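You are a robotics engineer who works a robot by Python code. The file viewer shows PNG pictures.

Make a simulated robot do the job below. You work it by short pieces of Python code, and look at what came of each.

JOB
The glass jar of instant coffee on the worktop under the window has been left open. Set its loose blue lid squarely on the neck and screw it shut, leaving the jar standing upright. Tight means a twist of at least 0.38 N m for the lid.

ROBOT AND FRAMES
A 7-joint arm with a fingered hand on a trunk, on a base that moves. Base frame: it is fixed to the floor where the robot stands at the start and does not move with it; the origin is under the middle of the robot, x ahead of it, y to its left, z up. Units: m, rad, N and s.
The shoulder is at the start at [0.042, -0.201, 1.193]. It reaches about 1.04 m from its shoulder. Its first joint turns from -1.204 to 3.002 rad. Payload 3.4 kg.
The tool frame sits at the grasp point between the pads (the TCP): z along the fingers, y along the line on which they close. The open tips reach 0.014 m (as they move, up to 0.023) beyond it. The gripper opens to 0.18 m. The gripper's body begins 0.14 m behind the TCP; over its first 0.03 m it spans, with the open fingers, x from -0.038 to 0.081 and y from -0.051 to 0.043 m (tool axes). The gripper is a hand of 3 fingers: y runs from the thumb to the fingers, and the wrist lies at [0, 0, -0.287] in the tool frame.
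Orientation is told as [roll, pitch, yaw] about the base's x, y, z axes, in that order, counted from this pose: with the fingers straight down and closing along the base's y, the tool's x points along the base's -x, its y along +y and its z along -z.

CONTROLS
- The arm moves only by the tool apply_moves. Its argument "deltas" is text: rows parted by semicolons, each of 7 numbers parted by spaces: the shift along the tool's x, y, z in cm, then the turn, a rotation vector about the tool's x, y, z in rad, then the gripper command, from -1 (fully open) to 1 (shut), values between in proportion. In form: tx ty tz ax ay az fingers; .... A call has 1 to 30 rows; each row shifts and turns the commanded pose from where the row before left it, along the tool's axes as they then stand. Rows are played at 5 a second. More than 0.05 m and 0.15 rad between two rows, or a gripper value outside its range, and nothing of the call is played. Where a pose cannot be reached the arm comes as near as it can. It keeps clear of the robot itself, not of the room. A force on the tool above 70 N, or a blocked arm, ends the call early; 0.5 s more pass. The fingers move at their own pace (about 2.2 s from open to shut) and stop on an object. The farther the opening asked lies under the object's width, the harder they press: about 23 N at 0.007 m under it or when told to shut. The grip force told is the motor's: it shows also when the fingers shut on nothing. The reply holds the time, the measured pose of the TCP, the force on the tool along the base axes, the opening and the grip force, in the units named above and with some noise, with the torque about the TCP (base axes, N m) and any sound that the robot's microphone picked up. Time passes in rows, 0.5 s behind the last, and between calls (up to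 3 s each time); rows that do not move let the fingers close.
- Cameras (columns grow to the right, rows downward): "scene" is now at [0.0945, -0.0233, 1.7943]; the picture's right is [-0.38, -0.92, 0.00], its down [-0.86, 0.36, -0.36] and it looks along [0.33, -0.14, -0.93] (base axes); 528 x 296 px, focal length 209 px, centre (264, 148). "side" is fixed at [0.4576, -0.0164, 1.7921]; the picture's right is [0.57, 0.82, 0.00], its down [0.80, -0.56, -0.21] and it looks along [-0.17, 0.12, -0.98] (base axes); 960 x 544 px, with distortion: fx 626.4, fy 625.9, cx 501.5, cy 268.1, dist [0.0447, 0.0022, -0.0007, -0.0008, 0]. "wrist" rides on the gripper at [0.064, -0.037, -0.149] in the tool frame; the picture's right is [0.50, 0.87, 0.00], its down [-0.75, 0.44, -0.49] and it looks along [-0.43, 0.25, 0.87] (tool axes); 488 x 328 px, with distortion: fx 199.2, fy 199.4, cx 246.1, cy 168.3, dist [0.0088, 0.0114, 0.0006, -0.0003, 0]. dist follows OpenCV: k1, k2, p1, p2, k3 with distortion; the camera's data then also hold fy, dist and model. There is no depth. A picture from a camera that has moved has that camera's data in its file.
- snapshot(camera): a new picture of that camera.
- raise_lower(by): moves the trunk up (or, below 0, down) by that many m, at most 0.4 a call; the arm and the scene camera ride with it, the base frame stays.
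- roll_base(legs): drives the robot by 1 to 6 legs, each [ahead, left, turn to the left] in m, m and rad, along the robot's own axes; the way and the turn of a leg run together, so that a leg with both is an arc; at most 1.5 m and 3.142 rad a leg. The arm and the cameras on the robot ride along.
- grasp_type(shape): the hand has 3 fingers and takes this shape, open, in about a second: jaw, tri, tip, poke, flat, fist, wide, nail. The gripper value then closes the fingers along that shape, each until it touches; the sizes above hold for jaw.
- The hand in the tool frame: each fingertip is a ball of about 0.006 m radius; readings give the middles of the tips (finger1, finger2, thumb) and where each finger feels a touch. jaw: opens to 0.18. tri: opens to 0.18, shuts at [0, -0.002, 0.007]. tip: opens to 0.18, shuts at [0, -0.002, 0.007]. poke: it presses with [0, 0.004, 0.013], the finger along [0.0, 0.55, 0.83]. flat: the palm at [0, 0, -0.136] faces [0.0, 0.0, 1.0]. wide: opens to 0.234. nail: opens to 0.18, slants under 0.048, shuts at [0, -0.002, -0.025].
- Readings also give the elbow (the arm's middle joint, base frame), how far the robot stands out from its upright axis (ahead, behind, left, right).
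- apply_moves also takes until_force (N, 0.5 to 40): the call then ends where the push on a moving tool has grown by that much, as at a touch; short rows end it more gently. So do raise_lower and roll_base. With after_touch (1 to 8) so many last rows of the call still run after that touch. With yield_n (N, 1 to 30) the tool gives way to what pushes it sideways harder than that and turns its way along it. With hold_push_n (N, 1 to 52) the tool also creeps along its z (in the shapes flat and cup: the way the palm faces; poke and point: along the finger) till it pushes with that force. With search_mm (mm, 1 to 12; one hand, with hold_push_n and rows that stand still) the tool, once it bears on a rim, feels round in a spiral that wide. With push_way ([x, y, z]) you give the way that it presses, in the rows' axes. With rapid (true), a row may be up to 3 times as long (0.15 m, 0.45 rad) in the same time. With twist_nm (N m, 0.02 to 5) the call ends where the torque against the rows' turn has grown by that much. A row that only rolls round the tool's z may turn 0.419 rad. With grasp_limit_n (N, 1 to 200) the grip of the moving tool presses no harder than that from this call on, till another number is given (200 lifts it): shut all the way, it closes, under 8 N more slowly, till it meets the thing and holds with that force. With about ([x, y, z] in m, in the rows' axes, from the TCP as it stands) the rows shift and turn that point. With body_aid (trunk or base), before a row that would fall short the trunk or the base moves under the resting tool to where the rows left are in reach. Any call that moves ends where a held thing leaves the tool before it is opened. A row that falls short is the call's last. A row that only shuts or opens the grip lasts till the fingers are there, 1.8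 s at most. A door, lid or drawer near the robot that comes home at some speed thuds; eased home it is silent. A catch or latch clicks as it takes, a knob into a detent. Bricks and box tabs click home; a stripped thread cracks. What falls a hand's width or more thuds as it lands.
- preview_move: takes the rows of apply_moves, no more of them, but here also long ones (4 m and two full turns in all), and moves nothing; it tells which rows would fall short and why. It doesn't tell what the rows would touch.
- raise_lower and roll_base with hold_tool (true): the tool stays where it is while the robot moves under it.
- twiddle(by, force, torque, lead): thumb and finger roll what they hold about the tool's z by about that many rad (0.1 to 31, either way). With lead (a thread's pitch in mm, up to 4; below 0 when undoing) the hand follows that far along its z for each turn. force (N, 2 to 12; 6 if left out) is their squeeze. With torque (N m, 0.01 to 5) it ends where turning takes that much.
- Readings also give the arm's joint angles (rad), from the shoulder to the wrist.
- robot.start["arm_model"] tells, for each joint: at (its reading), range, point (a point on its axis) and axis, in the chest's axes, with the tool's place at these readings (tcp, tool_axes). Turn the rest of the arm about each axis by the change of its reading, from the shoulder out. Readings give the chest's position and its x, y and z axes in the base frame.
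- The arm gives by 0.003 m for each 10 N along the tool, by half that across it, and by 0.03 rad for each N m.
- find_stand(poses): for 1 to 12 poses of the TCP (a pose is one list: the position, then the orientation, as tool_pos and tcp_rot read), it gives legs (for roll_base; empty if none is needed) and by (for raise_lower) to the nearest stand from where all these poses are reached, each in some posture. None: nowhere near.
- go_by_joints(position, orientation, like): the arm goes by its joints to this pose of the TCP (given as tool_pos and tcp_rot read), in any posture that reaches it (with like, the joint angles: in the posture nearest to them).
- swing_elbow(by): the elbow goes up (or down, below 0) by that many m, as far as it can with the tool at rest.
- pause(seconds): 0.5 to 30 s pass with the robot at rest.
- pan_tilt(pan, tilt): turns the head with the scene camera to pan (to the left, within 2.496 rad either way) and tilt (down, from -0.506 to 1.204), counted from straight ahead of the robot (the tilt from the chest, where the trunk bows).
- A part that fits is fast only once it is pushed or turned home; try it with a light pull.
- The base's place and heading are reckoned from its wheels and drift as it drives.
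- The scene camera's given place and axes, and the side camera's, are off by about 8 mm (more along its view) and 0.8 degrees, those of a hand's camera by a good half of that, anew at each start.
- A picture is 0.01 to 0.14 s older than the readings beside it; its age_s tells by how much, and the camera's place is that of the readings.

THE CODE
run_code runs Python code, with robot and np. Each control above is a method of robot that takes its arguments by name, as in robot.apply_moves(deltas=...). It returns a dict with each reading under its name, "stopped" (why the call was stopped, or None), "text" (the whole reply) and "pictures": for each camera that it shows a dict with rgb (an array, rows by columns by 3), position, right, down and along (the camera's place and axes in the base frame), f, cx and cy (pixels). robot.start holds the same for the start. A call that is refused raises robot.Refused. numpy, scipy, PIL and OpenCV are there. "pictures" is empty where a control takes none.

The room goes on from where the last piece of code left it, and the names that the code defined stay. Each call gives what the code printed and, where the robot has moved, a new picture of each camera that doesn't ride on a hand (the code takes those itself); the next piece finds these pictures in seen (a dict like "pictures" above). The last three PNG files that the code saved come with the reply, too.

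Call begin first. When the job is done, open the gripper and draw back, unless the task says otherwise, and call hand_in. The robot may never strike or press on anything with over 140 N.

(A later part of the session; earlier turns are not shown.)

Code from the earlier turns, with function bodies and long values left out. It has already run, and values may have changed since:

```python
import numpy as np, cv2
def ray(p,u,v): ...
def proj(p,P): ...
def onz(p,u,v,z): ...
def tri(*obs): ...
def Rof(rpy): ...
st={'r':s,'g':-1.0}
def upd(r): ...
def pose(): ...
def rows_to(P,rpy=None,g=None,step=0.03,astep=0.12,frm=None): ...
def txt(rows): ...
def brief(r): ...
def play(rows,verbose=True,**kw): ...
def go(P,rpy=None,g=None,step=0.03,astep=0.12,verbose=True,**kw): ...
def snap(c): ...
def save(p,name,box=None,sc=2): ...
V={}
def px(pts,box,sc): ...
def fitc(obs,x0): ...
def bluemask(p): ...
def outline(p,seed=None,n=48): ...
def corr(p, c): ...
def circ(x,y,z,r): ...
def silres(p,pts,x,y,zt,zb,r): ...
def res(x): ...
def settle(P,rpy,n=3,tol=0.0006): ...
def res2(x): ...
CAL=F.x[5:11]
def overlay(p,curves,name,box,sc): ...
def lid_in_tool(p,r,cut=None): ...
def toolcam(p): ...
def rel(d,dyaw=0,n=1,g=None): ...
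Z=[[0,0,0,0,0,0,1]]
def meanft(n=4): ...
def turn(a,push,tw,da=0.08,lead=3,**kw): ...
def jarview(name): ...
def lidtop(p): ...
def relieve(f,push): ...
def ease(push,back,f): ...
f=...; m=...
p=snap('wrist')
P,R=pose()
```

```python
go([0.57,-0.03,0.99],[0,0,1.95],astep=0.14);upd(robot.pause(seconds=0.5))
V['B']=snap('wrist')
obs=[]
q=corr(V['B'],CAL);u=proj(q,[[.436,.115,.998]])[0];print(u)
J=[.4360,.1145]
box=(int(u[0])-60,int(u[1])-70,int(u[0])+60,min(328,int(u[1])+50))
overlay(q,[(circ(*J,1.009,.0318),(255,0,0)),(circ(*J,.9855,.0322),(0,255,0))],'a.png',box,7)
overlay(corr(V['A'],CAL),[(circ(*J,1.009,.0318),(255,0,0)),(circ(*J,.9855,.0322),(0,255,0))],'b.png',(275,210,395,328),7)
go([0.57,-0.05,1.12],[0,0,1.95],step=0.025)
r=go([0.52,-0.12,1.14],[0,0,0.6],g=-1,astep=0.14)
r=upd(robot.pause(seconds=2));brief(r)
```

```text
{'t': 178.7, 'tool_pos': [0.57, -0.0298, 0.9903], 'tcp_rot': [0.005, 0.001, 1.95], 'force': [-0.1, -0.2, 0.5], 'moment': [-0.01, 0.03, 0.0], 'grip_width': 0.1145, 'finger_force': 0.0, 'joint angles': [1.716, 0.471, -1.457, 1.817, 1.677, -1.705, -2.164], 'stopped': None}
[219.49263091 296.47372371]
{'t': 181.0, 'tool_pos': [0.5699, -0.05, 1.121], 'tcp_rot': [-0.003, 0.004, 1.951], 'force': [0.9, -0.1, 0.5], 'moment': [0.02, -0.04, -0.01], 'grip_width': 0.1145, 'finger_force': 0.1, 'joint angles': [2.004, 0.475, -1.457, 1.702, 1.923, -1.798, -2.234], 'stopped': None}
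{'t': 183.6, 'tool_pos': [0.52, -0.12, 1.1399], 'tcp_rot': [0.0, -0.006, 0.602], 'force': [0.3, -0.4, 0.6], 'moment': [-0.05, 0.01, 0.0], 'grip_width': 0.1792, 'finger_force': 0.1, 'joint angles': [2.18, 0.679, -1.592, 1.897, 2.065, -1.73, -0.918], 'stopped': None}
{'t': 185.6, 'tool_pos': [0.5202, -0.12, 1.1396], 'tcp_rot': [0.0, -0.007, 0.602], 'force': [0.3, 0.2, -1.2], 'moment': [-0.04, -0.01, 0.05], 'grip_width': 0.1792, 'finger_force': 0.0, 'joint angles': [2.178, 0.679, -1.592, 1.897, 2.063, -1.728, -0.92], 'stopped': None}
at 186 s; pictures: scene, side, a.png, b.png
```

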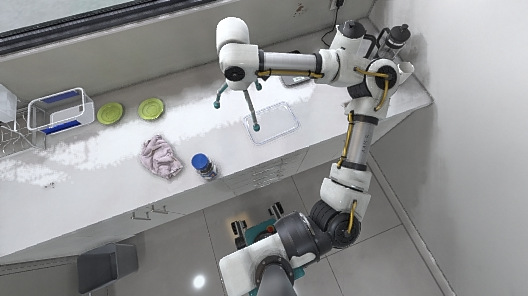

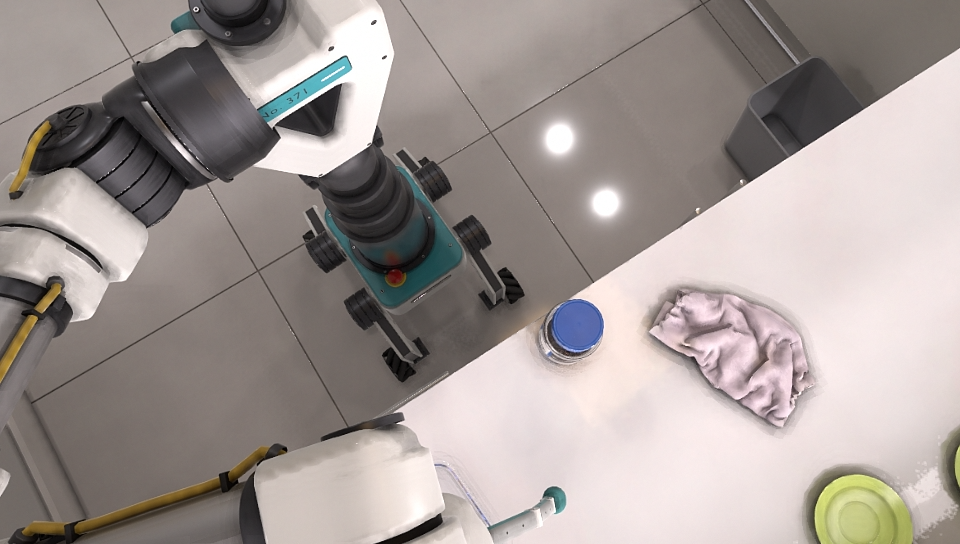

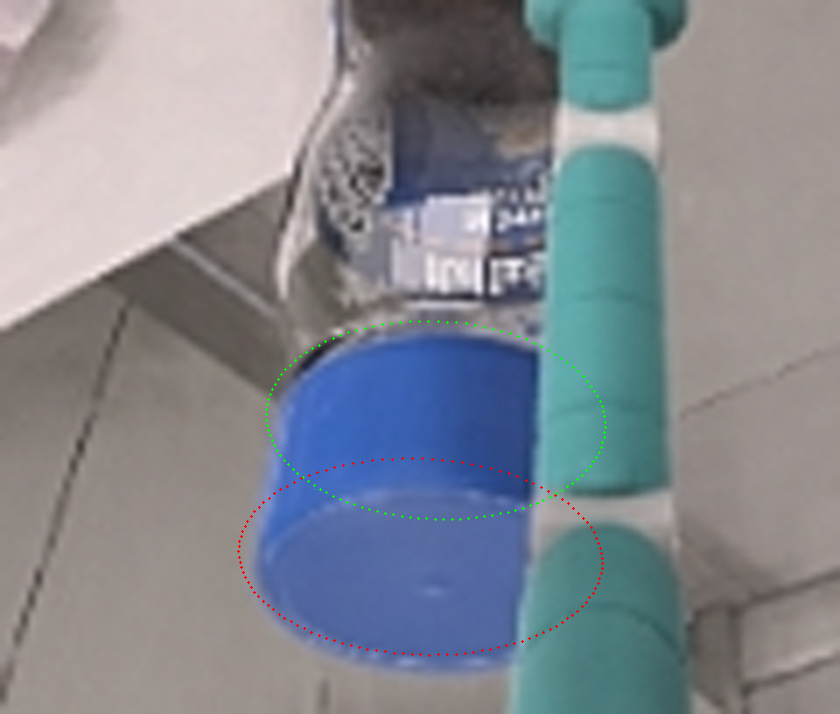

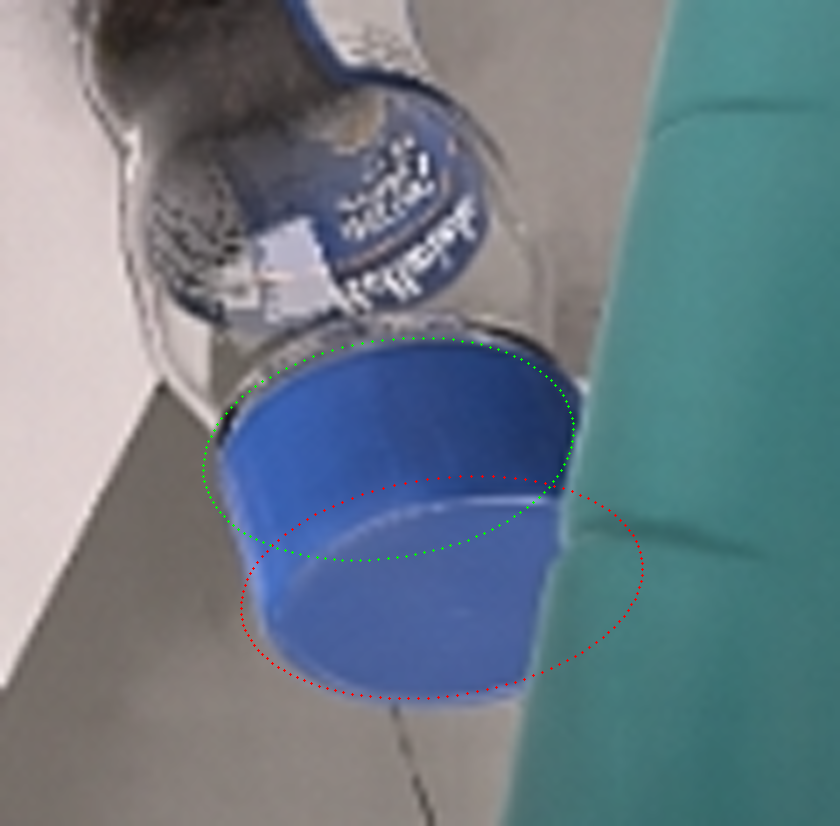

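Request:
hand_in()

```text
Handed in.
```

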